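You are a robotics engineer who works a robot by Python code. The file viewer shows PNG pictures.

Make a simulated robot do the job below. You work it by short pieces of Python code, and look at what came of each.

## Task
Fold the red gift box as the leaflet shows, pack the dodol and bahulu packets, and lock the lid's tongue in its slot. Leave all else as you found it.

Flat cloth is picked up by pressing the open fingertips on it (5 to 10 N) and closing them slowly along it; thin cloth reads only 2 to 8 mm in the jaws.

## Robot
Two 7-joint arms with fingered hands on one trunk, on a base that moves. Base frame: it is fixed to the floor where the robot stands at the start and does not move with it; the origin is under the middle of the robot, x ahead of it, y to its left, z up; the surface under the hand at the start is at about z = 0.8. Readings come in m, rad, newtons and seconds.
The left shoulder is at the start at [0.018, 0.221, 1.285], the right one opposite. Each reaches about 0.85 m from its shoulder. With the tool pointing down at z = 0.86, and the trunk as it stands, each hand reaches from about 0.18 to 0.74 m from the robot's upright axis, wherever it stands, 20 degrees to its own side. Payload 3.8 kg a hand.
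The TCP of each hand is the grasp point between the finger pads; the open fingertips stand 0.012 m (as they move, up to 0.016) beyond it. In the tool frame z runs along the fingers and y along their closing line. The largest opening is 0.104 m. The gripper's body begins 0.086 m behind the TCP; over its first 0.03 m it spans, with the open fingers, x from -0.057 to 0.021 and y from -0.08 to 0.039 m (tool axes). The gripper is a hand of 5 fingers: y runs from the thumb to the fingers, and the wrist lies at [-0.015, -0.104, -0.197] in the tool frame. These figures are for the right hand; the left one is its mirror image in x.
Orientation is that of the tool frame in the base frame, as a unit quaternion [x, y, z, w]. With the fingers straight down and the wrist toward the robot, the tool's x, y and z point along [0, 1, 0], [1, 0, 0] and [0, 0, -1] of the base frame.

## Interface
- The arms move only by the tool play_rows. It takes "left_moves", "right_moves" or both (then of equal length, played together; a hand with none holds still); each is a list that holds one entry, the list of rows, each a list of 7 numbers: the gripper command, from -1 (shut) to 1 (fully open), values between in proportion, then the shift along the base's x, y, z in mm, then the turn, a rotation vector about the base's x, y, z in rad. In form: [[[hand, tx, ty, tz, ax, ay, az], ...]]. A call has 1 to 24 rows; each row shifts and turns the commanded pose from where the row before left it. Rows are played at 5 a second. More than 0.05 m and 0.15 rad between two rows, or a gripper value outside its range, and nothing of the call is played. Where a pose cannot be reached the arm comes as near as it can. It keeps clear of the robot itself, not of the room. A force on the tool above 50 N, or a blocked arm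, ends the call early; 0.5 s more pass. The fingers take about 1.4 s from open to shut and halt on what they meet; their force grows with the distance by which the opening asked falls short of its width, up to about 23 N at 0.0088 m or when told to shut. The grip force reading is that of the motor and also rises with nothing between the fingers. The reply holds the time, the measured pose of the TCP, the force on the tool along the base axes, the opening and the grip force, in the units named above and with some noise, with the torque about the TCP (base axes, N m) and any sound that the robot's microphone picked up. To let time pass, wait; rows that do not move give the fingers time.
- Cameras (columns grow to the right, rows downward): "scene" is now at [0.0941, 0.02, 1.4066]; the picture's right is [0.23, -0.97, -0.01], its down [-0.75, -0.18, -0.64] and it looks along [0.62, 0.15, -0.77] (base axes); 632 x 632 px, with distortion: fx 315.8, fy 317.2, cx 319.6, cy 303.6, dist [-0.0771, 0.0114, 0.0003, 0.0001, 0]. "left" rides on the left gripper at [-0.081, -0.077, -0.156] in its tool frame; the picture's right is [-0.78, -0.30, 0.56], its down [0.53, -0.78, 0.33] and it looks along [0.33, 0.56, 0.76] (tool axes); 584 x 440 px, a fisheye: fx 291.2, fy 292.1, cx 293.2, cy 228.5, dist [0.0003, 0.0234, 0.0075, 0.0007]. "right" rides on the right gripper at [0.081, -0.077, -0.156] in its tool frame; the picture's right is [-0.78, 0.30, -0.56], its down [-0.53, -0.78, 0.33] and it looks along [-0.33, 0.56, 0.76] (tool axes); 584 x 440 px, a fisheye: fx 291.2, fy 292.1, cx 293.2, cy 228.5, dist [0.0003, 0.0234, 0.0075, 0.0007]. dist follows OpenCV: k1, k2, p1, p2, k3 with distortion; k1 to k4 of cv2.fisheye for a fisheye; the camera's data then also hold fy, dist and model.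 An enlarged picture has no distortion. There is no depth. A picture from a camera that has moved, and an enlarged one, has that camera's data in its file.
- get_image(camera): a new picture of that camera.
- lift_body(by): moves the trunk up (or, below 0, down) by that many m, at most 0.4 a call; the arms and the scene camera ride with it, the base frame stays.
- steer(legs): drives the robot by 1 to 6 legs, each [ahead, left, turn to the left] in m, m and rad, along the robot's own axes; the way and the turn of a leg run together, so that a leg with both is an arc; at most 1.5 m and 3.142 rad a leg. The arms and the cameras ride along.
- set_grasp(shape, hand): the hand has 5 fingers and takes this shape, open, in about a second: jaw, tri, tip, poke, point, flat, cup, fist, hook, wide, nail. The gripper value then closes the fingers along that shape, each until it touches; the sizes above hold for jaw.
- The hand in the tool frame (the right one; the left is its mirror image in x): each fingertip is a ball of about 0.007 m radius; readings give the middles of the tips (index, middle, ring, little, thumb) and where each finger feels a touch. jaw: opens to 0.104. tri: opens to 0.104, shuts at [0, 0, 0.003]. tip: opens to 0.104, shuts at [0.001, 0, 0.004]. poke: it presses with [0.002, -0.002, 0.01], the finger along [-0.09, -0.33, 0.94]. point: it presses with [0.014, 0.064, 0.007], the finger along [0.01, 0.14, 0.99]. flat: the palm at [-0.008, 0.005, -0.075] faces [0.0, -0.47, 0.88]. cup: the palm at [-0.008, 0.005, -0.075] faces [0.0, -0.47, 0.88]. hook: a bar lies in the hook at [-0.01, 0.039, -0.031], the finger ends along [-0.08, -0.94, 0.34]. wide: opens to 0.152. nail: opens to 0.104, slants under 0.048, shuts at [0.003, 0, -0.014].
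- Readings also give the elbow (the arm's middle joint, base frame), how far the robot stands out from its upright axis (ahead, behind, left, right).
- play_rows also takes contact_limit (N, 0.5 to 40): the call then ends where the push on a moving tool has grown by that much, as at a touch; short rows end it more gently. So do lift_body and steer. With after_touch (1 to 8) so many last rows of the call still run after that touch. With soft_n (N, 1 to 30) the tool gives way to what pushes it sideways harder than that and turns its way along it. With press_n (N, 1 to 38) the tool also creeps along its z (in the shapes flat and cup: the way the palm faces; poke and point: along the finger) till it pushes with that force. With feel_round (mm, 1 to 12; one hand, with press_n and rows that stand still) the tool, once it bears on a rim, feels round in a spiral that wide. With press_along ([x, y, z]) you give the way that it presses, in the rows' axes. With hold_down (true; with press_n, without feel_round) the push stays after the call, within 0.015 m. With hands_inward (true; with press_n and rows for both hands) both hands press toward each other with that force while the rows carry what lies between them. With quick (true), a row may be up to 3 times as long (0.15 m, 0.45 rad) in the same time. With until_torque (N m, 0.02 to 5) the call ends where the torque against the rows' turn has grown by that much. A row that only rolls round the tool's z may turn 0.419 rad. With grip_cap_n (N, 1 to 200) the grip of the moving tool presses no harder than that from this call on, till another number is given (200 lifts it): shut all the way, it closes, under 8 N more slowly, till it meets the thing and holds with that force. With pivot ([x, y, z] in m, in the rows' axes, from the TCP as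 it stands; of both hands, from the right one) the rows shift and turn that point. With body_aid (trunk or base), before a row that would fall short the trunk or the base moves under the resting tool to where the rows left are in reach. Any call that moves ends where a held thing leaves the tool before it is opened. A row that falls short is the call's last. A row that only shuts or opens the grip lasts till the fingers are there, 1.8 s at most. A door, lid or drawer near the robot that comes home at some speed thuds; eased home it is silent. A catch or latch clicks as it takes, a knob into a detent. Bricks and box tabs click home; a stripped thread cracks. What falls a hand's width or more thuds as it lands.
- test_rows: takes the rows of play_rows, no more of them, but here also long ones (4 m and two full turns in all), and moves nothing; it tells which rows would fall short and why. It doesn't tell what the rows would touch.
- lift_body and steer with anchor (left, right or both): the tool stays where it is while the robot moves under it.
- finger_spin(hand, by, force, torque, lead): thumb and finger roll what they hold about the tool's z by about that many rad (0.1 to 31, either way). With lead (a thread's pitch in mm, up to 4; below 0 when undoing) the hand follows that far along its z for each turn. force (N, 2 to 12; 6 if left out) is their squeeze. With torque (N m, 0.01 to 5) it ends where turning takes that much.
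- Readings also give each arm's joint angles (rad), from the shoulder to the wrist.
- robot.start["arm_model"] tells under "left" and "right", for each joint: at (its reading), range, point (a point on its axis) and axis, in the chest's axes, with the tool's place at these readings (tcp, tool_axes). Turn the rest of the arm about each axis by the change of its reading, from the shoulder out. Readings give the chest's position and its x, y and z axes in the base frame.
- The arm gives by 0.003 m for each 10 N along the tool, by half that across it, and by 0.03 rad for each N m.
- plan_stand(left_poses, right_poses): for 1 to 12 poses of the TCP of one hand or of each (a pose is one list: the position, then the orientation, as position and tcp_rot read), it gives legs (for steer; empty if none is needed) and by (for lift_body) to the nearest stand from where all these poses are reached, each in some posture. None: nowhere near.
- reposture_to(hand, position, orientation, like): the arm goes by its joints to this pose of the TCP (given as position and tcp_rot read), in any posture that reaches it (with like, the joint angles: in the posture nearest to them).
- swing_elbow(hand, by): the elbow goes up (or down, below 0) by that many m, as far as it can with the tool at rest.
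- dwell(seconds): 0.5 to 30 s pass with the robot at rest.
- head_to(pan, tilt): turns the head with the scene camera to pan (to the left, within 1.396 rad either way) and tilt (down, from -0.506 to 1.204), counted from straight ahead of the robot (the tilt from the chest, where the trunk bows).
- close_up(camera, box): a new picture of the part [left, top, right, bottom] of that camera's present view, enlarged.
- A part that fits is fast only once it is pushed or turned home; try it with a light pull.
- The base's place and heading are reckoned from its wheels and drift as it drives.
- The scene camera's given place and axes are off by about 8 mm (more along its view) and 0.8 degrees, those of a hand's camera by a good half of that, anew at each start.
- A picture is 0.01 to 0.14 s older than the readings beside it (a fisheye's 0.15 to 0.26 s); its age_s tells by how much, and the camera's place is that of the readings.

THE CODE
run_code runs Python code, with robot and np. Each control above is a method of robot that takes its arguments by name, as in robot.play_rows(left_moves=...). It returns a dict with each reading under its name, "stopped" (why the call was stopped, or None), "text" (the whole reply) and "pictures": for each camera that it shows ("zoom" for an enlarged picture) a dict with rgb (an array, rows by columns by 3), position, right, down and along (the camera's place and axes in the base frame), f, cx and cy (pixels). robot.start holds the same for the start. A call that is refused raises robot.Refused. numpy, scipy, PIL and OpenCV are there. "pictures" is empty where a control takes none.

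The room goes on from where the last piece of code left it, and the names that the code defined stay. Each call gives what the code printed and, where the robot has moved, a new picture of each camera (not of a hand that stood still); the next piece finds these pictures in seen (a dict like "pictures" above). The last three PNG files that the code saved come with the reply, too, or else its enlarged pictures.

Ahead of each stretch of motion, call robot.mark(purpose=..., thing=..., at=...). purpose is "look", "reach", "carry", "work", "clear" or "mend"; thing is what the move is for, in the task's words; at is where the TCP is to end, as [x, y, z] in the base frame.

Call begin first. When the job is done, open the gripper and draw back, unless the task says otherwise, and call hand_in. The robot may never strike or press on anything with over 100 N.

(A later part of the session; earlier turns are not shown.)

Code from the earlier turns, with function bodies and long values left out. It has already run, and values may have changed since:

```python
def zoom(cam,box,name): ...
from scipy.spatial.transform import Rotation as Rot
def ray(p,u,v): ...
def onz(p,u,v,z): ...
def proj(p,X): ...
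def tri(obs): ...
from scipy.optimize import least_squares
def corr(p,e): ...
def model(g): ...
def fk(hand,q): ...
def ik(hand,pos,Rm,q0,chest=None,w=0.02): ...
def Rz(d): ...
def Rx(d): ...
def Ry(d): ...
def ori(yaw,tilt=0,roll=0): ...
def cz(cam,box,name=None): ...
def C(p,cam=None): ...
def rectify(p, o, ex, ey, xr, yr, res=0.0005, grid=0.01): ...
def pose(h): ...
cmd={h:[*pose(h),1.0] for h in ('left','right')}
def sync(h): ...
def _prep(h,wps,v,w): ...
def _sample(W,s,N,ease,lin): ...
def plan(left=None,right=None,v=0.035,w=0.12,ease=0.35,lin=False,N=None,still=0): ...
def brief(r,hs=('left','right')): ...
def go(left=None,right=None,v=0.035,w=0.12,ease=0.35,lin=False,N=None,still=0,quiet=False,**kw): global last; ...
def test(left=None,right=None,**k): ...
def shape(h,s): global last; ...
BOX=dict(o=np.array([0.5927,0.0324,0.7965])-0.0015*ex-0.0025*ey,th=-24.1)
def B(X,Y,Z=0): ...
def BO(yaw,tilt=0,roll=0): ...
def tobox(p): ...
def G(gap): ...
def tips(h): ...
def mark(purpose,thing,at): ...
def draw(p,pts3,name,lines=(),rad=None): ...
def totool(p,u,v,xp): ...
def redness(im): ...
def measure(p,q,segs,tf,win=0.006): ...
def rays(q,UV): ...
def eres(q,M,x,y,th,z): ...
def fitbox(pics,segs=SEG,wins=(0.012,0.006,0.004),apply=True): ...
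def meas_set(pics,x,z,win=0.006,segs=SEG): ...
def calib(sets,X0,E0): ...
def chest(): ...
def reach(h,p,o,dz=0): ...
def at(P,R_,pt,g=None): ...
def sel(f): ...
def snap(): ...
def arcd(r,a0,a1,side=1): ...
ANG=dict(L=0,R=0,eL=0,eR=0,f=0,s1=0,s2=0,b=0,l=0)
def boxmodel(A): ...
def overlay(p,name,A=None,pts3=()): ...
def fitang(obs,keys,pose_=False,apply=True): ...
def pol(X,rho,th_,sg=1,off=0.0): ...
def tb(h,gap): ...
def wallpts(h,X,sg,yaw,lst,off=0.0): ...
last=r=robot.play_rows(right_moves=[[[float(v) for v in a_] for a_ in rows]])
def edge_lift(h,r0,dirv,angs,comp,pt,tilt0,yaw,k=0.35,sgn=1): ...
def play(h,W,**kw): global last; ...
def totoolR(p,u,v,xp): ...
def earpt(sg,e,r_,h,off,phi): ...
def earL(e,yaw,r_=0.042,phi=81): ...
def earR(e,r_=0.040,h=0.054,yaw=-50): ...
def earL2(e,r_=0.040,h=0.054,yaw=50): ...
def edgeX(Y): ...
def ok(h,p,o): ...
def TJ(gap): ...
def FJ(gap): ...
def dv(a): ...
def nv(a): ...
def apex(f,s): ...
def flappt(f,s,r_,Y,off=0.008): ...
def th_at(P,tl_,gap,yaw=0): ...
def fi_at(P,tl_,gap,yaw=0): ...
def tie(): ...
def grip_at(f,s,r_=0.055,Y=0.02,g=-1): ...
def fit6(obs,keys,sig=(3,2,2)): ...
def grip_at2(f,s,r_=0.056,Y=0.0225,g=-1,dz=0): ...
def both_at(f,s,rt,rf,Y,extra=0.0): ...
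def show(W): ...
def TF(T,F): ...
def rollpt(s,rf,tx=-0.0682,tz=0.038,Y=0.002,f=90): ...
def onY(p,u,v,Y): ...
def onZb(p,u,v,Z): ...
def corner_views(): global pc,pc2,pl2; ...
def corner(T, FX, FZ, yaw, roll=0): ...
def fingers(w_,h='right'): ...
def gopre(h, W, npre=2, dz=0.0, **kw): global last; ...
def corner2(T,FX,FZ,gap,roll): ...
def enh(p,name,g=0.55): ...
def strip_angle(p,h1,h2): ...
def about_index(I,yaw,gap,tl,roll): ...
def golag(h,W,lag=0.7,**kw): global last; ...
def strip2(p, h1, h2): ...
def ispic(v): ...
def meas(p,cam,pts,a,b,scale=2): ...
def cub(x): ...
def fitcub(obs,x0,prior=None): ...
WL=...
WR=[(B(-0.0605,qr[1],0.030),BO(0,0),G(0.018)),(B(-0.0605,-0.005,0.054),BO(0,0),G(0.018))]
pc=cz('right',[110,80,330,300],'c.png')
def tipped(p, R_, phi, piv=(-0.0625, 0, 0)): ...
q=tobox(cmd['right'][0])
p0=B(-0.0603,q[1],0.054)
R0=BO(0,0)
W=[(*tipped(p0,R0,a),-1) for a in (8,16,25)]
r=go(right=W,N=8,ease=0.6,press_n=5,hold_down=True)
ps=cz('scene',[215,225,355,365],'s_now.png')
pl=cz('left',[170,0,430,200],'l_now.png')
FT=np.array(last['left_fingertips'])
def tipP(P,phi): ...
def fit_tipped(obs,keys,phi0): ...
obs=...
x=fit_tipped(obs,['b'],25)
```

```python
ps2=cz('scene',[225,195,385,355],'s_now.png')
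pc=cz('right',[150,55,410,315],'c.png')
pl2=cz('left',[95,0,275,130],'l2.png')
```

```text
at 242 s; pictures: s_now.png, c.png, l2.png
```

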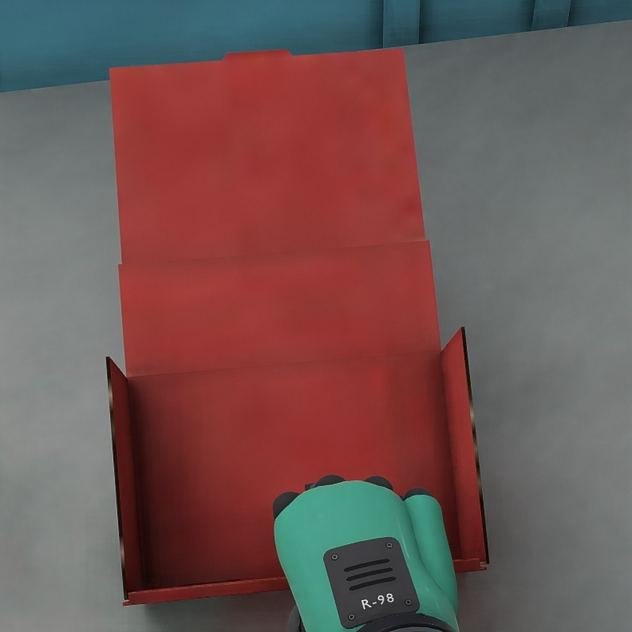

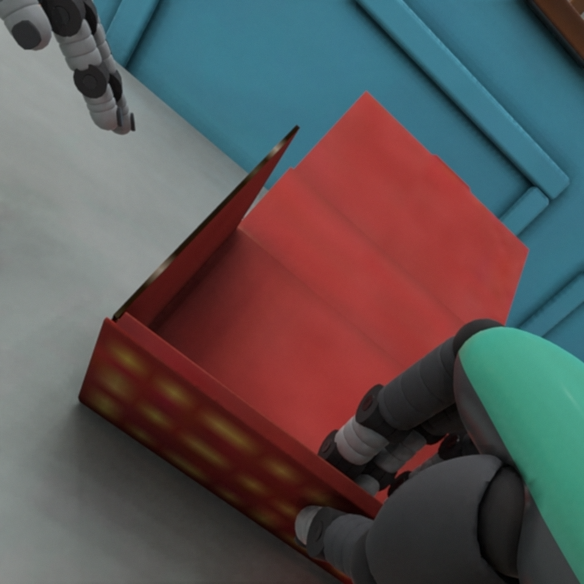

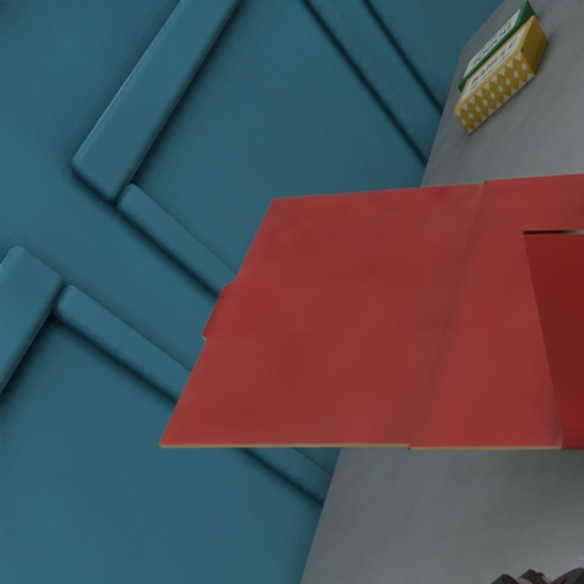

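```python
def fit_free(obs,keys,x0p):
    x0=[ANG[k] for k in keys]+list(x0p)
    def T(x):
        px,py,pz,th,phi,rl=x[-6:];Q=Rz(th)@Rot.from_rotvec([0,-np.radians(phi),0]).as_matrix()@Rot.from_rotvec([np.radians(rl),0,0]).as_matrix()
        return lambda P:np.array([px,py,pz])+Q@(P-[-0.0625,0,0])
    def f(x):
        A=dict(ANG);A.update(zip(keys,x));P=boxmodel(A);t=T(x);out=[]
        for p,d,w in obs:
            q=C(p)
            for k,uv in d.items():
                oo,dd=ray(q,*uv);v=t(P[k])-oo;out+=list((v-dd*(v@dd))*1000*w)
        return np.array(out)
    s=least_squares(f,x0,x_scale='jac');print(dict(zip(keys,s.x.round(1))),s.x[len(keys):],'res',np.linalg.norm(s.fun.reshape(-1,3),axis=1).round(1));return s.x,T(s.x)
obs=[(ps2,{'ftL':(123,605),'ftR':(486,569),'tbL':(108,357),'tbR':(464,327),'bbL':(127,377),'bbR':(441,350),'btL':(119,265),'btR':(429,240),'lidL':(110,68),'lidR':(404,47)},1),
     (pc,{'bfL':(79,399),'ftL':(106,319),'tbL':(297,126),'bbL':(240,227),'btL':(289,169),'lidL':(366,91),'lidR':(528,249)},1),
     (pl,{'bfL':(482,331),'bbL':(226,328),'tbL':(194,155),'btL':(103,327),'ftL':(555,150)},0.5),(pl2,{'lidL':(160,445),'lidR':(273,198),'btR':(483,182)},0.5)]
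x,Tf=fit_free(obs,['b','l'],[0.46,0.138,0.801,-12,28,0])
BOX['th']=x[-3];BOX['o'][:2]=(x[-6:-3]+Rz(x[-3])@[0.0625,0,0])[:2];PHI=x[-2]
P=boxmodel(dict(ANG,b=x[0],l=x[1]))
print(BOX,{k:tobox(Tf(P[k])).round(3).tolist() for k in ('bfL','bbL','btL','lidL','tbL','bfR')})
print(np.round([tobox(t) for t in tips('left')],4));print(np.round([tobox(t) for t in tips('right')],4))
```

```text
{'b': np.float64(-5.9), 'l': np.float64(3.1)} [  0.4672   0.1379   0.7989 -12.7957  31.4998  -0.2136] res [0.3 1.4 2.2 2.4 2.4 1.1 2.3 1.8 3.2 3.1 4.5 2.4 1.9 0.8 2.5 2.4 3.  4.2 2.5 1.  1.1 1.9 1.9 1.6 0.7]
{'o': array([0.5282, 0.124 , 0.801 ]), 'th': np.float64(-12.795699723692797)} {'bfL': [-0.062, 0.091, -0.001], 'bbL': [0.043, 0.091, 0.064], 'btL': [0.104, 0.091, 0.093], 'lidL': [0.209, 0.088, 0.15], 'tbL': [0.003, 0.091, 0.128], 'bfR': [-0.063, -0.091, -0.0]}
[[ 0.0315  0.1736  0.0679]
 [ 0.0568  0.1768  0.0617]
 [ 0.0724  0.1941  0.0663]
 [ 0.0783  0.2266  0.0753]
 [-0.0122  0.1955  0.0901]]
[[-0.0817  0.0002  0.0479]
 [-0.081  -0.0115  0.0474]
 [-0.0825 -0.0283  0.0502]
 [-0.0861 -0.0439  0.0618]
 [-0.0965 -0.0057  0.043 ]]
at 242 s; pictures: none, as the robot has not moved
```

```python
IF=FT[0].copy()
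def flat_at(X,Y,Z,yaw,tl): return at(B(X,Y,Z),BO(yaw,tl),IF,1.0)
def flat_tips(w_): return np.array([tobox(w_[0]+w_[1]@t) for t in FT])
sync('left');sync('right')
WA=[flat_at(0.088,0.135,0.045,-74,0),flat_at(0.098,0.076,0.042,-80,0)]
print(flat_tips(WA[-1]).round(3).tolist())
test(left=WA)
p0,R0=cmd['right'][0]+cmd['right'][1]@np.array([0,0,0.001]),cmd['right'][1]
WB_R=[(*tipped(p0,R0,-a),-1) for a in (9,18,27)]
WB_L=[flat_at(0.094,0.075,0.046,-81,1)]
print(tobox(WB_R[-1][0]))
mark('reach','back wall of the red gift box',WA[-1][0])
r=go(left=WA,v=0.022,ease=0.5)
print(np.round([tobox(t) for t in tips('left')],4),last.get('left_touch'))
mark('work','back wall of the red gift box',WB_L[-1][0])
r=go(left=WB_L,right=WB_R,N=9,ease=0.7)
print(np.round([tobox(t) for t in tips('left')],4),last.get('left_touch'))
ps=cz('scene',[215,205,375,365],'s_now.png')
pc=cz('right',[110,20,390,300],'c.png')
```

```text
[[0.098, 0.076, 0.042], [0.123, 0.071, 0.036], [0.143, 0.082, 0.041], [0.16, 0.111, 0.05], [0.064, 0.111, 0.064]]
left hand would fall short: row 4, 5 (row 4: the arm is stretched; short by 0.017 m and 0.035 rad; the last pose is in reach with the trunk moved by -0.15 m; with body_aid the robot looks for a place from which the rows are in reach)
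left fingertips at the last pose, as now bent (base frame): [[0.642, 0.177, 0.842], [0.664, 0.165, 0.836], [0.687, 0.172, 0.841], [0.709, 0.196, 0.85], [0.616, 0.218, 0.864]]
[-0.0656 -0.0023  0.0545]
t 244.2 stopped None
  left pos [0.6543 0.3194 0.8206] box [0.0797 0.2185 0.0196] F [0.2, 0.4, 0.6] T [-0.02, 0.02, -0.04] gap 0.0001 gf 0.0 err mm [-3.1 47.5  2.9]
   | left hand out of reach, approached as far as the arm can: row 6 (row 6: the arm is stretched; short by 0.014 m and 0.017 rad)
   | right_still pressing with: 5
   | right_touch: [[0.0062, 0.0043, 0.0056], [-0.0096, 0.0021, 0.0038], [-0.0266, -0.0002, 0.001], -, [-0.0006, -0.0032, 0.0025]]
   | left joints allow a turn about the tool's z of: [0.0, 0.0]
[[0.0918 0.1223 0.045 ]
 [0.1171 0.1189 0.0393]
 [0.1366 0.1316 0.0442]
 [0.1504 0.1615 0.0535]
 [0.0547 0.1546 0.0667]] None
t 246.5 stopped None
  left pos [0.6514 0.319  0.824 ] box [0.077  0.2174 0.023 ] F [0.2, 0.4, 0.3] T [0.04, 0.0, 0.03] gap 0.0001 gf 0.0 err mm [-3.5 47.1  0.6]
  right pos [0.4642 0.1345 0.8545] box [-0.0647 -0.0039  0.0535] F [1.6, 0.2, 5.4] T [0.0, -0.03, -0.01] gap 0.001 gf 22.8 err mm [ 0.5 -1.8 -1. ]
   | right_touch: [[0.0095, 0.0034, 0.0049], [-0.0115, 0.0027, 0.0041], [-0.0262, 0.0008, 0.0], -, [0.0008, -0.0029, 0.0021]]
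   | left joints allow a turn about the tool's z of: [0.0, -2.793]
   | right joints allow a turn about the tool's z of: [1.396, -3.84]
[[0.0873 0.1207 0.0471]
 [0.1125 0.1169 0.0411]
 [0.1323 0.1292 0.0461]
 [0.1468 0.1587 0.0556]
 [0.051  0.1535 0.0694]] None
at 247 s; pictures: scene, right, left, s_now.png, c.png
```

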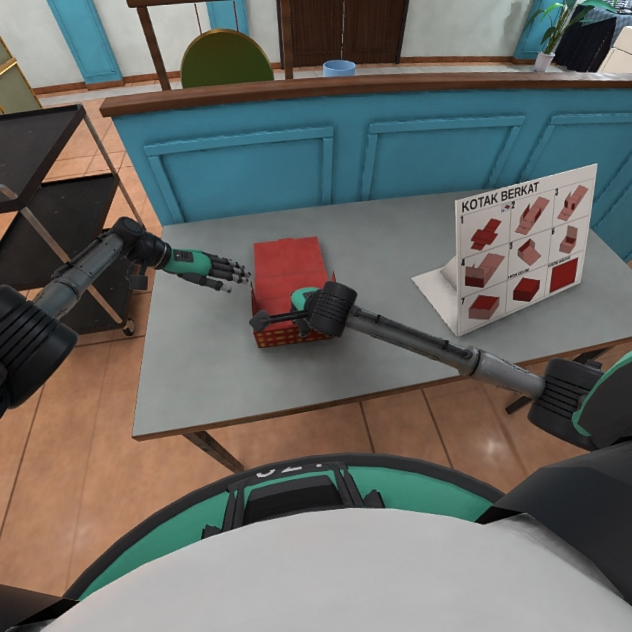

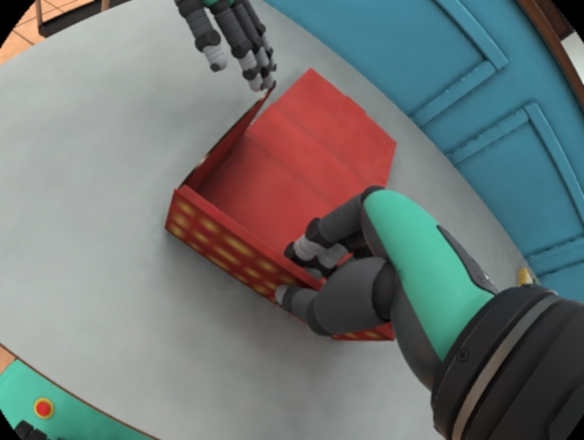

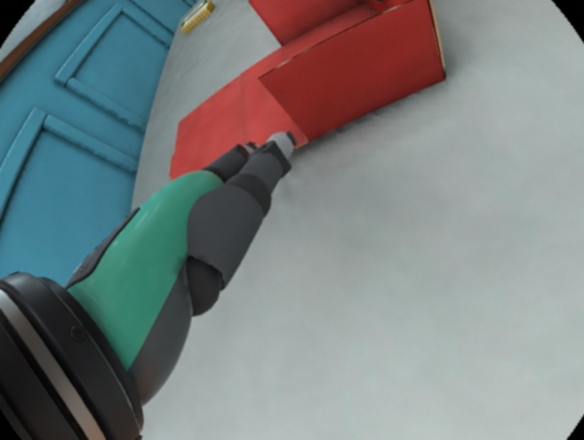

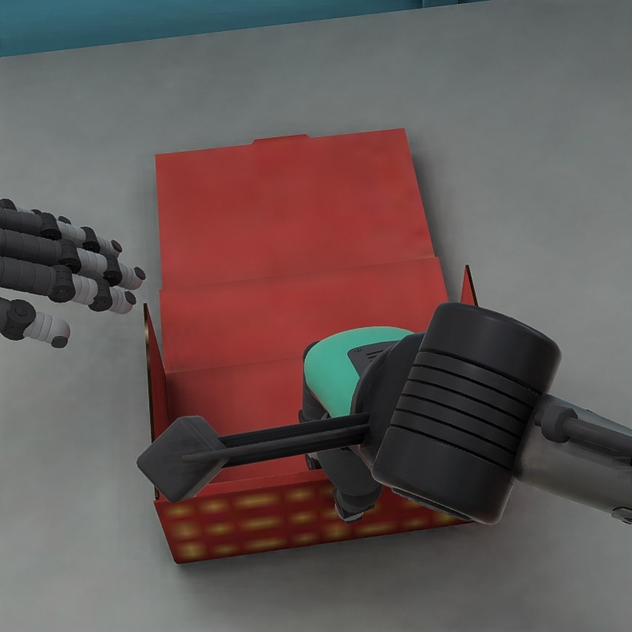

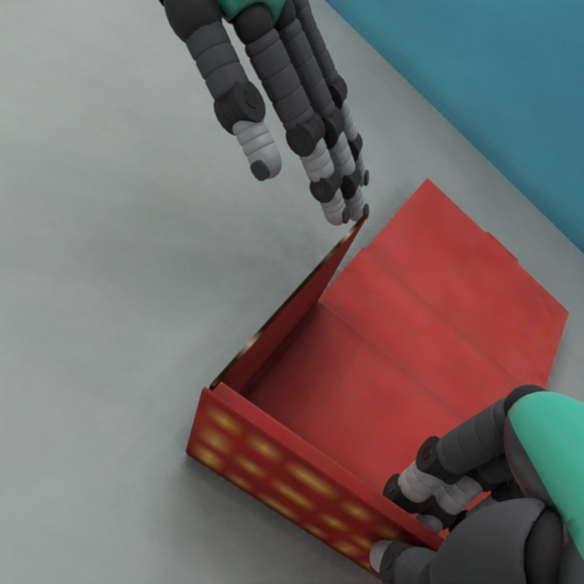

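```python
def safe(left=None,right=None,**k):
    rows,end=plan(left,right,**k)
    if len(next(iter(rows.values())))>24:
        k=dict(k);k['N']=24;k['still']=0;rows,end=plan(left,right,**k)
    t=robot.test_rows(**{h+'_moves':[a] for h,a in rows.items()})['text']
    good=t.startswith('every')
    if not good: print('NOT SAFE:',t[:400])
    return good
ANG.update(f=89,b=0,l=0,L=90,R=89)
obs=[(ps,{'bfL':(178,563),'lidL':(155,154),'lidR':(404,128),'btR':(439,257),'tbR':(467,265),'tbL':(146,304),'btL':(160,291),'bbL':(167,373)},1),(pc,{'bfL':(186,453),'ftL':(203,388),'tbL':(366,214),'lidL':(428,178),'lidR':(568,314),'btL':(359,249)},1)]
x,Tf=fit_free(obs,[],[0.466,0.138,0.801,-12,2,0])
BOX['th']=x[-3];BOX['o'][:2]=(x[-6:-3]+Rz(x[-3])@[0.0625,0,0])[:2];PHI=x[-2];print(BOX)
sync('left')
old=dict(o=BOX['o'].copy(),th=BOX['th']);new=dict(o=np.array([0.483,0.168,0.801]),th=-1.0)
pr_,Rr_=cmd['right'][0].copy(),cmd['right'][1].copy()
pb_=tobox(pr_);Rb_=Rz(-old['th'])@Rr_
def carry_pose(s,phi):
    BOX['o']=old['o']+(new['o']-old['o'])*s;BOX['th']=old['th']+(new['th']-old['th'])*s
    return (*tipped(B(*pb_),Rz(BOX['th'])@Rb_,phi),-1)
WR=[carry_pose(0.3,7),carry_pose(0.65,16),carry_pose(1,25)]
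WL=[flat_at(0.10,0.125,0.05,-76,0),flat_at(0.09,0.135,0.046,-76,0)]
WL=[flat_at(0.088,0.135,0.046,-76,0)]
print(safe(left=WL,right=WR,N=10))
for w_ in [flat_at(0.098,0.076,0.042,-80,0),flat_at(0.075,0.072,0.058,-84,6),flat_at(0.06,0.066,0.069,-90,12),flat_at(0.022,0.066,0.068,-90,12)]: print(ok('left',w_[0],w_[1]))
print(tips('left')[:2],WL[0][0],WR[-1][0])
```

```text
{} [  0.4667   0.1389   0.8004 -10.5027   3.61     0.0225] res [0.9 1.7 2.8 2.4 1.7 0.8 1.3 4.  2.7 3.2 1.3 3.  4.3 2.3]
{'o': array([0.5281, 0.1275, 0.801 ]), 'th': np.float64(-10.502740841521337)}
True
ok
ok
ok
ok
[[0.6401 0.2224 0.8481]
 [0.6637 0.2131 0.8421]] [0.5635 0.3979 0.8217] [0.3952 0.1664 0.8494]
at 247 s; pictures: scene
```

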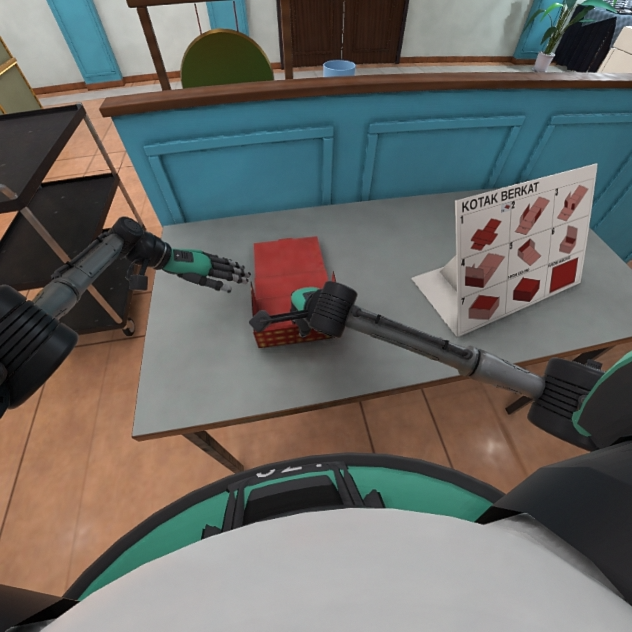

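```python
mark('mend','red gift box',WR[-1][0])
r=go(left=WL,right=WR,N=11,ease=0.7)
print(np.round([tobox(t) for t in tips('left')],4),last.get('left_touch'))
ps2=cz('scene',[205,205,375,375],'s_now.png')
pc=cz('right',[150,55,410,315],'c.png')
```

```text
t 249.3 stopped None
  left pos [0.5634 0.3976 0.822 ] box [0.0764 0.231  0.021 ] F [-0.7, -0.6, 0.2] T [0.02, 0.03, 0.05] gap 0.0001 gf 0.1 err mm [-0.1 -0.3  0.3]
  right pos [0.3962 0.1658 0.8468] box [-0.0867 -0.0037  0.0458] F [1.0, -1.0, 3.3] T [0.05, -0.02, -0.07] gap 0.0013 gf 22.6 err mm [ 1.  -0.6 -2.6]
   | right_touch: [[0.0108, 0.0048, 0.0048], [-0.0106, 0.0028, 0.0038], [-0.0266, 0.0007, -0.0002], -, [0.0011, -0.0038, 0.0016]]
   | left joints allow a turn about the tool's z of: [1.396, -4.189]
   | right joints allow a turn about the tool's z of: [1.396, -1.745]
[[0.0879 0.1346 0.0459]
 [0.1131 0.1311 0.0402]
 [0.1327 0.1437 0.0453]
 [0.1467 0.1735 0.0547]
 [0.0509 0.167  0.0676]] None
at 249 s; pictures: scene, right, left, s_now.png, c.png
```

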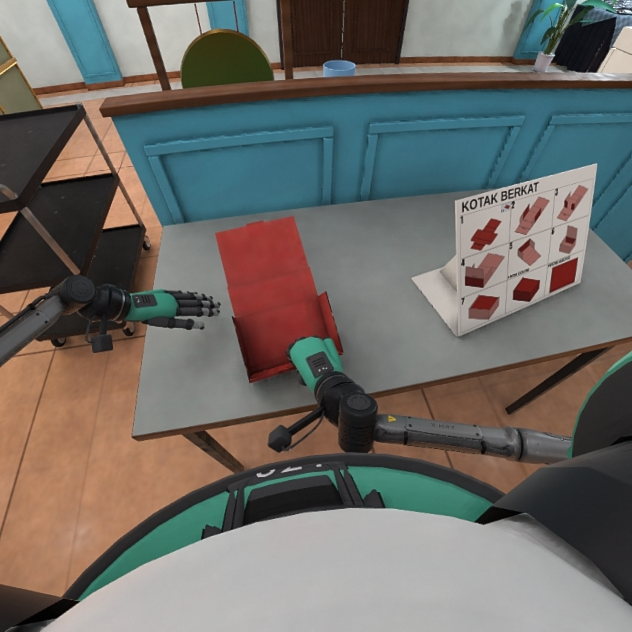

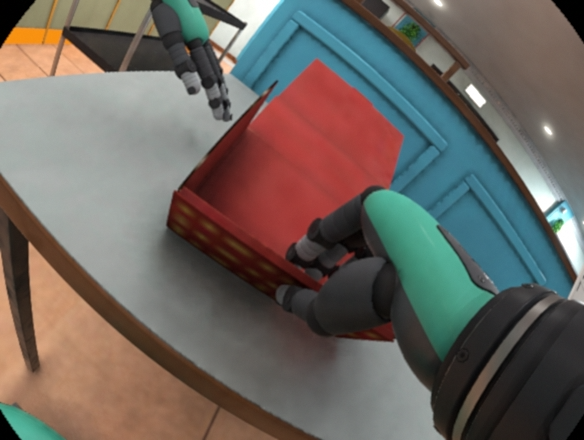

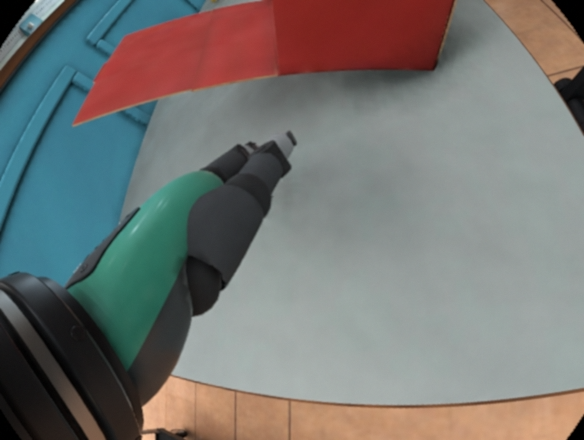

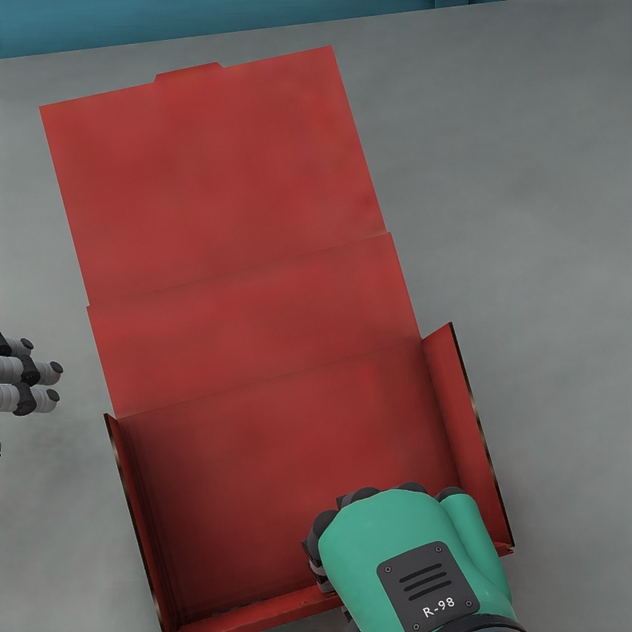

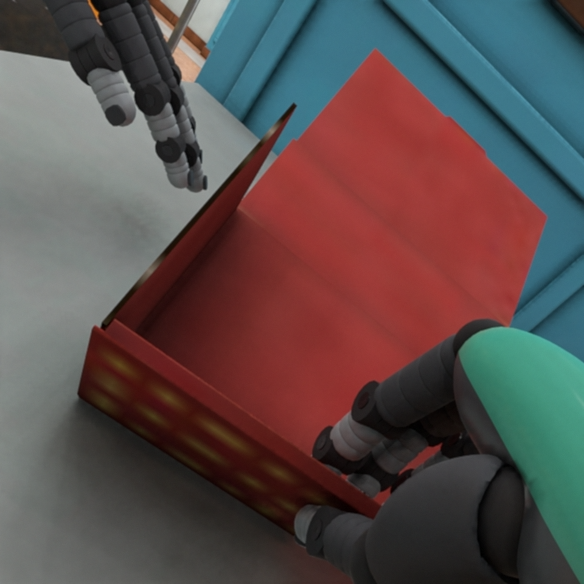

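```python
obs=[(ps2,{'ftR':(513,552),'tbL':(106,414),'tbR':(451,322),'bbL':(118,419),'bbR':(421,339),'btL':(87,307),'btR':(390,232),'lidL':(39,107),'lidR':(332,45)},1),
     (pc,{'bfL':(78,395),'ftL':(94,326),'tbL':(295,104),'bbL':(239,207),'btL':(294,140),'lidL':(376,48),'lidR':(546,217)},1)]
x,Tf=fit_free(obs,['b'],[0.42,0.168,0.801,0,30,0])
BOX['th']=x[-3];BOX['o'][:2]=(x[-6:-3]+Rz(x[-3])@[0.0625,0,0])[:2];PHI=x[-2];print(BOX)
P=boxmodel(dict(ANG,b=x[0]));print({k:tobox(Tf(P[k])).round(3).tolist() for k in ('bbL','btL')})
print(np.round([tobox(t) for t in tips('right')],4))
WA=[flat_at(0.099,0.077,0.043,-80,0)]
p0,R0=cmd['right'][0].copy(),cmd['right'][1].copy()
WB_R=[(*tipped(p0,R0,-a),-1) for a in np.array([1,2,3])*min(PHI-2,31)/3]
WB_L=[flat_at(0.094,0.076,0.047,-81,1)]
print(tobox(WB_R[-1][0]))
if safe(left=WA) and abs(BOX['th'])<8:
    mark('reach','back wall of the red gift box',WA[-1][0])
    r=go(left=WA,N=5,ease=0.6)
    tl=np.array([tobox(t) for t in tips('left')]);print(tl.round(4),last.get('left_touch'))
    if tl[0,1]<0.082 and safe(left=WB_L,right=WB_R,N=9):
        mark('work','back wall of the red gift box',WB_L[-1][0])
        r=go(left=WB_L,right=WB_R,N=9,ease=0.7)
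        print(np.round([tobox(t) for t in tips('left')],4),last.get('left_touch'))
ps=cz('scene',[205,215,375,385],'s_now.png')
pc=cz('right',[110,0,410,300],'c.png')
```

```text
{'b': np.float64(-2.4)} [ 0.4274  0.1686  0.7956 -0.891  33.6352  0.2188] res [0.7 1.2 1.5 0.7 1.1 0.8 1.3 1.  1.3 4.1 1.4 1.4 2.1 1.7 1.8 1.3]
{'o': array([0.4899, 0.1677, 0.801 ]), 'th': np.float64(-0.8910073450874524)}
{'bbL': [0.04, 0.091, 0.065], 'btL': [0.098, 0.091, 0.1]}
[[-0.0856  0.0076  0.0457]
 [-0.0837 -0.013   0.0454]
 [-0.0859 -0.0306  0.0489]
 [-0.0904 -0.0451  0.0589]
 [-0.0998 -0.0033  0.0395]]
[-0.0651 -0.0028  0.058 ]
t 250.7 stopped None
  left pos [0.5867 0.341  0.8194] box [0.0941 0.1748 0.0184] F [-0.3, -0.1, -0.4] T [0.02, -0.02, 0.01] gap 0.0001 gf 0.1 err mm [-0.1  1.   0.7]
   | right_touch: [[0.009, 0.0031, 0.005], [-0.0107, 0.0028, 0.0046], [-0.0268, 0.0005, 0.0005], -, [-0.0002, -0.0044, 0.0025]]
   | left joints allow a turn about the tool's z of: [0.873, -3.491]
[[0.0989 0.0779 0.0435]
 [0.1238 0.0726 0.0377]
 [0.1443 0.0839 0.0427]
 [0.1604 0.1126 0.052 ]
 [0.0644 0.1129 0.0652]] None
t 253.0 stopped None
  left pos [0.5842 0.3404 0.824 ] box [0.0916 0.1742 0.023 ] F [2.4, 1.8, -3.1] T [0.22, 0.09, 0.26] gap 0.096 gf 0.0 err mm [ 0.8  0.8 -0.4]
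  right pos [0.4253 0.165  0.8561] box [-0.0645 -0.0037  0.0551] F [-2.3, -1.4, 2.1] T [0.11, -0.34, -0.04] gap 0.0018 gf 23.2 err mm [ 0.5 -0.9 -2.9]
   | left_touch: [[-0.0155, 0.0978, -0.0277], -, -, -, -]
   | right_touch: [[0.0019, 0.0041, 0.0045], [-0.0089, 0.0026, 0.0058], [-0.0254, -0.0018, -0.0002], -, [-0.003, -0.0051, 0.0008]]
   | left joints allow a turn about the tool's z of: [0.873, -3.491]
   | right joints allow a turn about the tool's z of: [1.222, -3.665]
[[0.0979 0.0789 0.0442]
 [0.1213 0.0716 0.0401]
 [0.1417 0.0827 0.0452]
 [0.1579 0.1112 0.055 ]
 [0.062  0.1114 0.0688]] [[-0.0155, 0.0978, -0.0277], None, None, None, None]
at 253 s; pictures: scene, right, left, s_now.png, c.png
```

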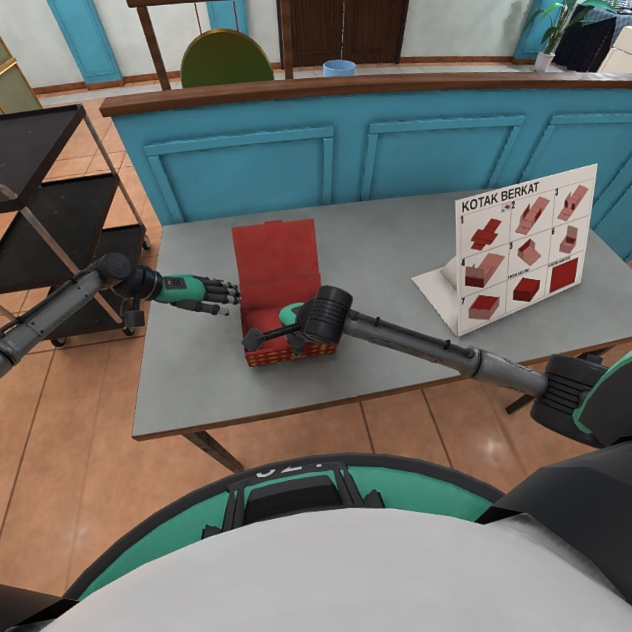

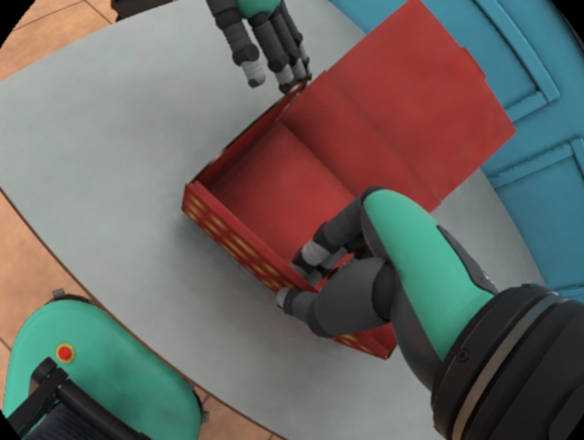

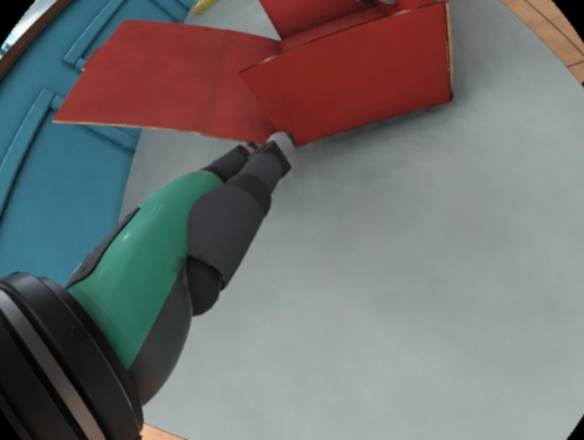

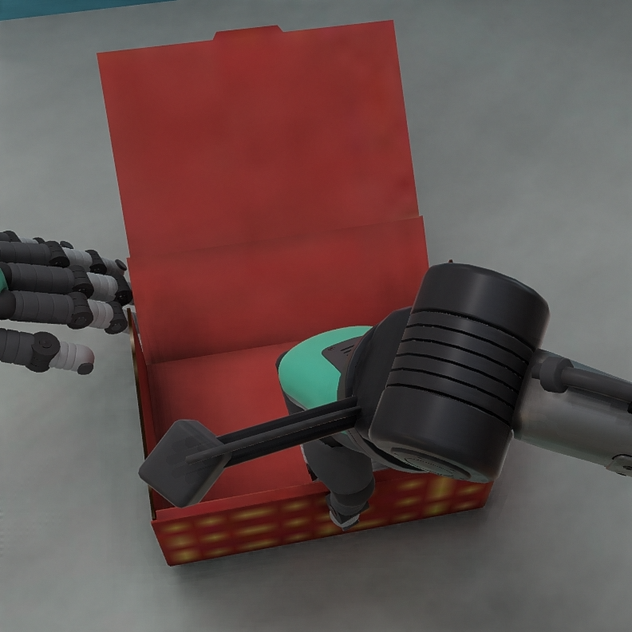

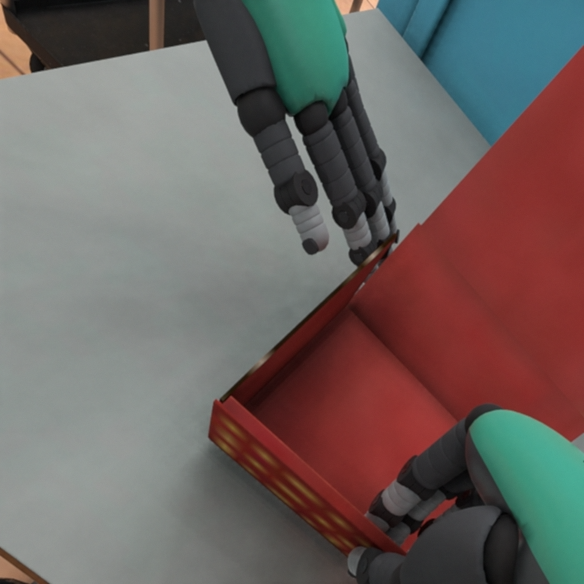

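```python
pl=cz('left',[150,0,470,200],'l_now.png')
pl2=cz('left',[215,105,315,185],'l2.png')
ANG.update(b=45,l=0)
obs=[(ps,{'bfL':(168,566),'bfR':(485,506),'ftL':(151,522),'tbL':(129,309),'tbR':(451,261),'bbL':(150,363),'btL':(127,258),'btR':(422,216),'lidL':(97,53),'lidR':(393,20)},1),
     (pc,{'bfL':(209,436),'ftL':(215,401),'tbL':(398,231),'bbL':(349,307),'btL':(420,223)},1)]
x,Tf=fit_free(obs,['b','l'],[0.427,0.168,0.801,-6,8,0])
BOX['th']=x[-3];BOX['o'][:2]=(x[-6:-3]+Rz(x[-3])@[0.0625,0,0])[:2];PHI=x[-2];print(BOX)
P=boxmodel(dict(ANG,b=x[0],l=x[1]));print({k:tobox(Tf(P[k])).round(3).tolist() for k in ('bfL','bfR','bbL','bbR','btL')})
for h in ('left','right'): print(np.round([tobox(t) for t in tips(h)],4))
```

```text
{'b': np.float64(30.8), 'l': np.float64(2.6)} [ 0.4284  0.1675  0.8076 -7.474  10.2577  1.8488] res [1.9 0.5 0.5 0.8 1.4 2.9 1.4 2.  1.5 0.7 1.6 0.2 1.6 3.3 1.7]
{'o': array([0.4904, 0.1594, 0.801 ]), 'th': np.float64(-7.474025202514352)}
{'bfL': [-0.062, 0.091, 0.011], 'bfR': [-0.061, -0.091, 0.005], 'bbL': [0.059, 0.091, 0.033], 'bbR': [0.06, -0.091, 0.027], 'btL': [0.11, 0.09, 0.077]}
[[0.0867 0.0977 0.0442]
 [0.1107 0.0931 0.0401]
 [0.1297 0.1065 0.0452]
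 [0.1426 0.1367 0.055 ]
 [0.0473 0.1259 0.0688]]
[[-0.0583  0.0004  0.0502]
 [-0.0561 -0.012   0.0506]
 [-0.0568 -0.0283  0.0547]
 [-0.0509 -0.0433  0.0644]
 [-0.0741 -0.0051  0.0531]]
at 253 s; pictures: l_now.png, l2.png
```

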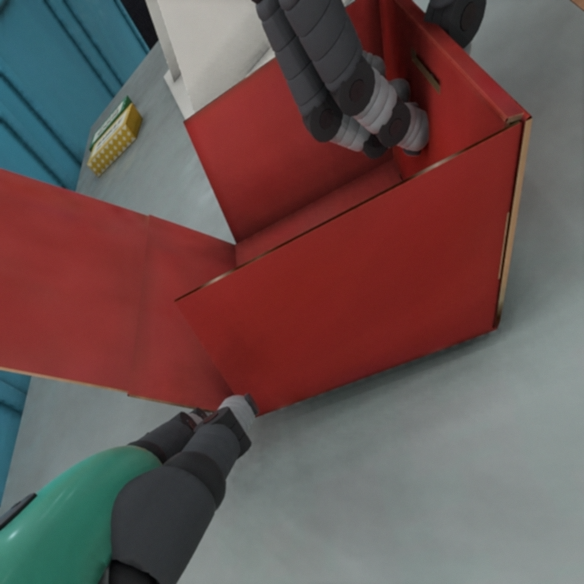

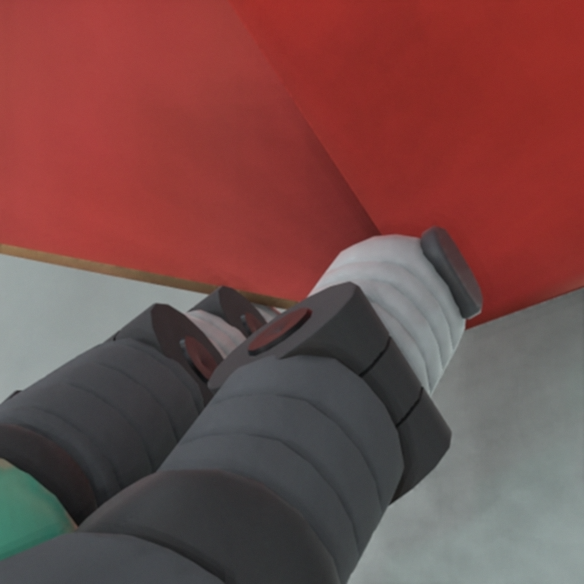

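```python
sync('left')
WA=[flat_at(0.096,0.088,0.036,-78,0),flat_at(0.106,0.072,0.034,-82,0)]
if safe(left=WA):
    mark('work','back wall of the red gift box',WA[-1][0])
    r=go(left=WA,N=5,ease=0.5,still=1)
    print(np.round([tobox(t) for t in tips('left')],4),last.get('left_touch'))
ps=cz('scene',[205,215,375,385],'s_now.png')
pc=cz('right',[130,0,430,300],'c.png')
```

```text
t 255.2 stopped None
  left pos [0.6145 0.3137 0.8095] box [0.103  0.1692 0.0085] F [1.0, 1.2, -1.9] T [0.14, 0.03, 0.14] gap 0.096 gf 0.1 err mm [-1.6  0.4 -0.2]
   | left_touch: [[-0.0159, 0.0993, -0.0351], -, -, -, -]
   | right_touch: [[0.0074, 0.0058, 0.0046], [-0.0089, 0.0001, 0.0038], -, -, [0.0007, -0.0037, 0.001]]
   | left joints allow a turn about the tool's z of: [0.175, -3.142]
[[0.1034 0.0719 0.0375]
 [0.1281 0.0657 0.0277]
 [0.1491 0.076  0.0326]
 [0.1658 0.1019 0.0413]
 [0.0707 0.1087 0.0555]] [[-0.0159, 0.0993, -0.0351], None, None, None, None]
at 255 s; pictures: scene, left, s_now.png, c.png
```

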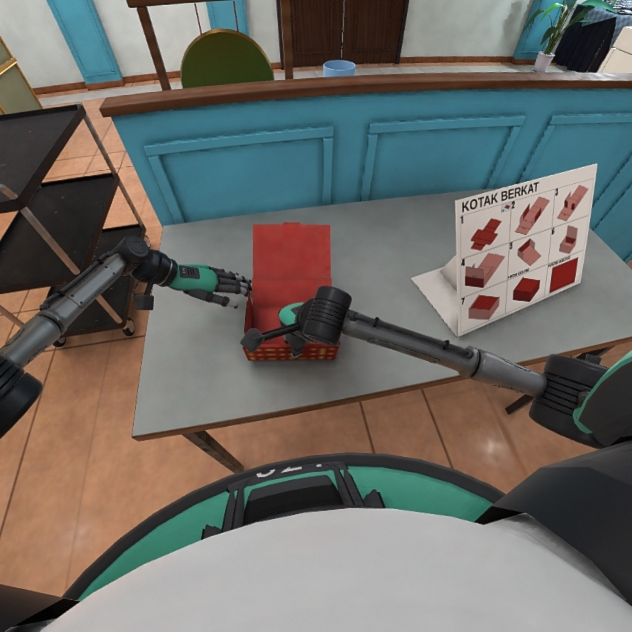

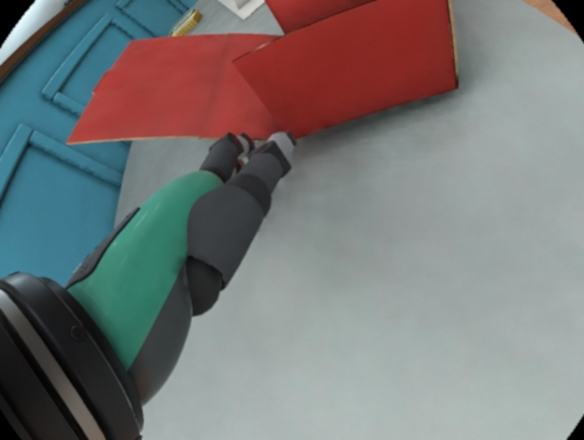

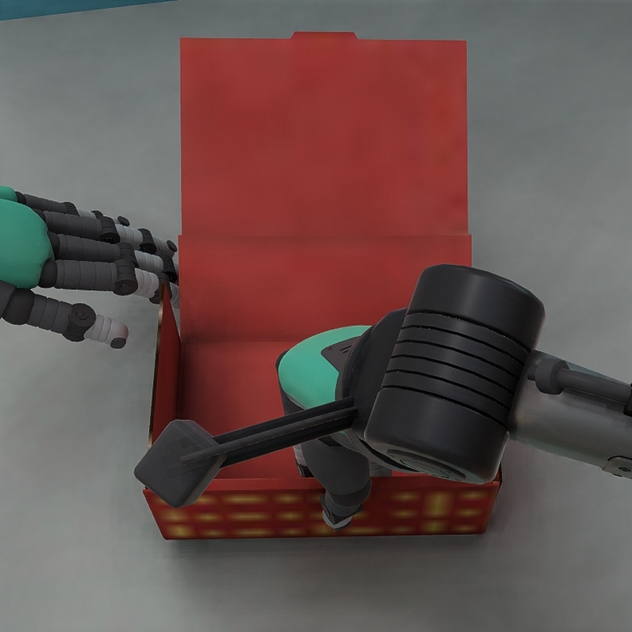

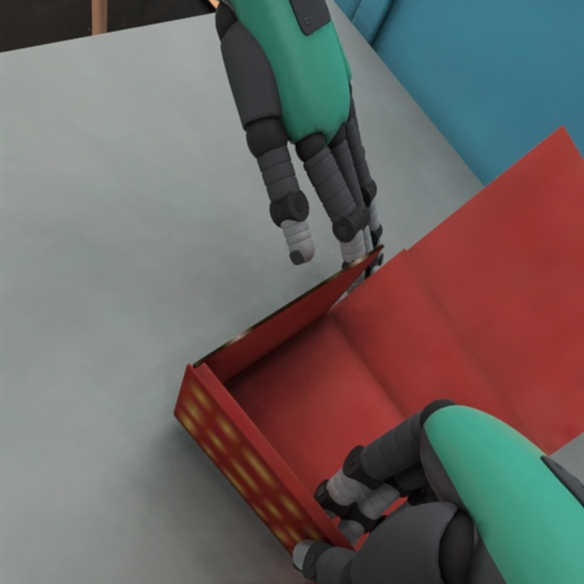

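```python
pl=cz('left',[50,0,480,200],'l_now.png')
obs=[(ps,{'bfL':(165,540),'bfR':(486,532),'ftL':(144,490),'ftR':(503,483),'tbL':(163,279),'bbL':(181,342),'btL':(178,236),'btR':(471,235),'lidL':(180,38),'lidR':(467,41)},1),
     (pc,{'bfL':(174,413),'ftL':(188,363),'tbL':(382,245),'bbL':(328,314),'btL':(404,249),'lidL':(562,126)},1)]
x,Tf=fit_free(obs,['b','l'],[0.427,0.168,0.801,-16,8,0])
P=boxmodel(dict(ANG,b=x[0],l=x[1]))
BOX['th']=x[-3];BOX['o'][:2]=(x[-6:-3]+Rz(x[-3])@[0.0625,0,0])[:2];PHI=x[-2];print(BOX)
print({k:tobox(Tf(P[k])).round(3).tolist() for k in ('bfL','bfR','bbL','bbR','btL')})
for h in ('left','right'): print(np.round([tobox(t) for t in tips(h)],4))
print(last['right_contact_force'],last['right_wrist_torque'],pose('right')[1].round(2))
```

```text
{'b': np.float64(26.9), 'l': np.float64(6.1)} [  0.4283   0.169    0.8074 -17.4978   8.247    2.2342] res [1.7 0.7 0.9 1.2 2.4 2.2 1.3 1.4 1.1 0.8 2.6 1.6 2.7 2.5 0.7 1.4]
{'o': array([0.4879, 0.1502, 0.801 ]), 'th': np.float64(-17.497783181506527)}
{'bfL': [-0.062, 0.091, 0.011], 'bfR': [-0.061, -0.091, 0.004], 'bbL': [0.06, 0.091, 0.029], 'bbR': [0.061, -0.091, 0.022], 'btL': [0.115, 0.09, 0.068]}
[[0.0889 0.0984 0.0375]
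 [0.1144 0.0965 0.0277]
 [0.1332 0.1103 0.0326]
 [0.1452 0.1387 0.0413]
 [0.0503 0.1288 0.0555]]
[[-0.0583  0.0043  0.0498]
 [-0.056  -0.0143  0.0519]
 [-0.0519 -0.0285  0.0546]
 [-0.0432 -0.0425  0.0649]
 [-0.0737 -0.0053  0.053 ]]
[-1.0, -2.1, 5.5] [-0.14, -0.23, -0.27] [[-0.05  0.99 -0.12]
 [ 1.    0.06  0.06]
 [ 0.07 -0.12 -0.99]]
at 255 s; pictures: l_now.png
```

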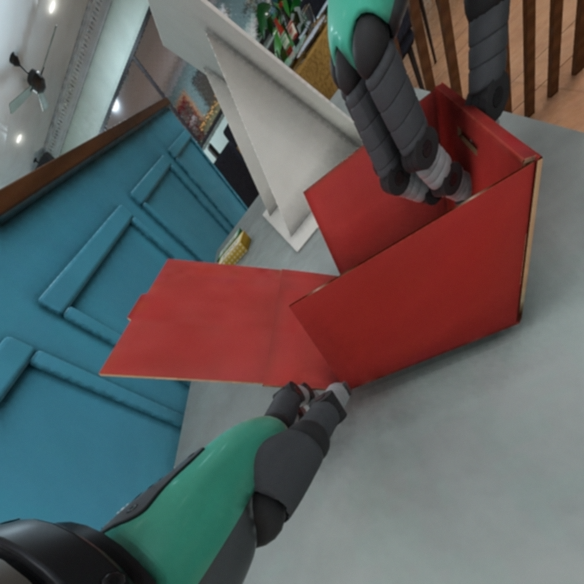

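```python
th_now=BOX['th'];piv=np.array([x[-6],x[-5],0.801])
BOX['th']=-5.0;BOX['o']=piv+Rz(-5)@np.array([0.0625,0,0])
sync('left')
p0,R0=cmd['right'][0].copy(),cmd['right'][1].copy();print(tobox(p0),tobox(pose('right')[0]))
WR=[(*tipped(p0+[0,0,0.001],R0,a),-1) for a in (9,18,26)]
print('left index now',tobox(tips('left')[0]))
WL=[flat_at(0.114,0.073,0.024,-83,0)]
if safe(left=WL,right=WR,N=8):
    mark('mend','back wall of the red gift box',WR[-1][0])
    r=go(left=WL,right=WR,N=8,ease=0.6)
    print(np.round([tobox(t) for t in tips('left')],4),last.get('left_touch'))
ps=cz('scene',[205,205,385,385],'s_now.png')
pc=cz('right',[130,20,430,320],'c.png')
```

```text
[-0.0658 -0.0034  0.058 ] [-0.065  -0.0046  0.0553]
left index now [0.1066 0.0633 0.0375]
t 257.4 stopped None
  left pos [0.6203 0.3217 0.8012] box [0.1155 0.1689 0.0002] F [0.3, -0.2, -0.1] T [0.03, 0.0, 0.04] gap 0.096 gf 0.0 err mm [ 1.1 -1.2  1.5]
  right pos [0.3994 0.167  0.8494] box [-0.0911 -0.0045  0.0484] F [0.7, -0.8, 2.5] T [0.05, 0.0, -0.11] gap 0.0012 gf 22.6 err mm [ 0.1 -1.1 -3.2]
   | right_touch: [[0.0118, 0.0038, 0.0049], [-0.0102, 0.0018, 0.0043], [-0.0273, 0.0005, -0.0005], -, [-0.0001, -0.0043, 0.0021]]
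   | left joints allow a turn about the tool's z of: [0.175, -2.967]
   | right joints allow a turn about the tool's z of: [1.396, -1.571]
[[0.1142 0.0726 0.0242]
 [0.139  0.0652 0.0199]
 [0.16   0.0752 0.0248]
 [0.1784 0.102  0.0341]
 [0.082  0.1091 0.0473]] None
at 257 s; pictures: scene, right, left, s_now.png, c.png
```

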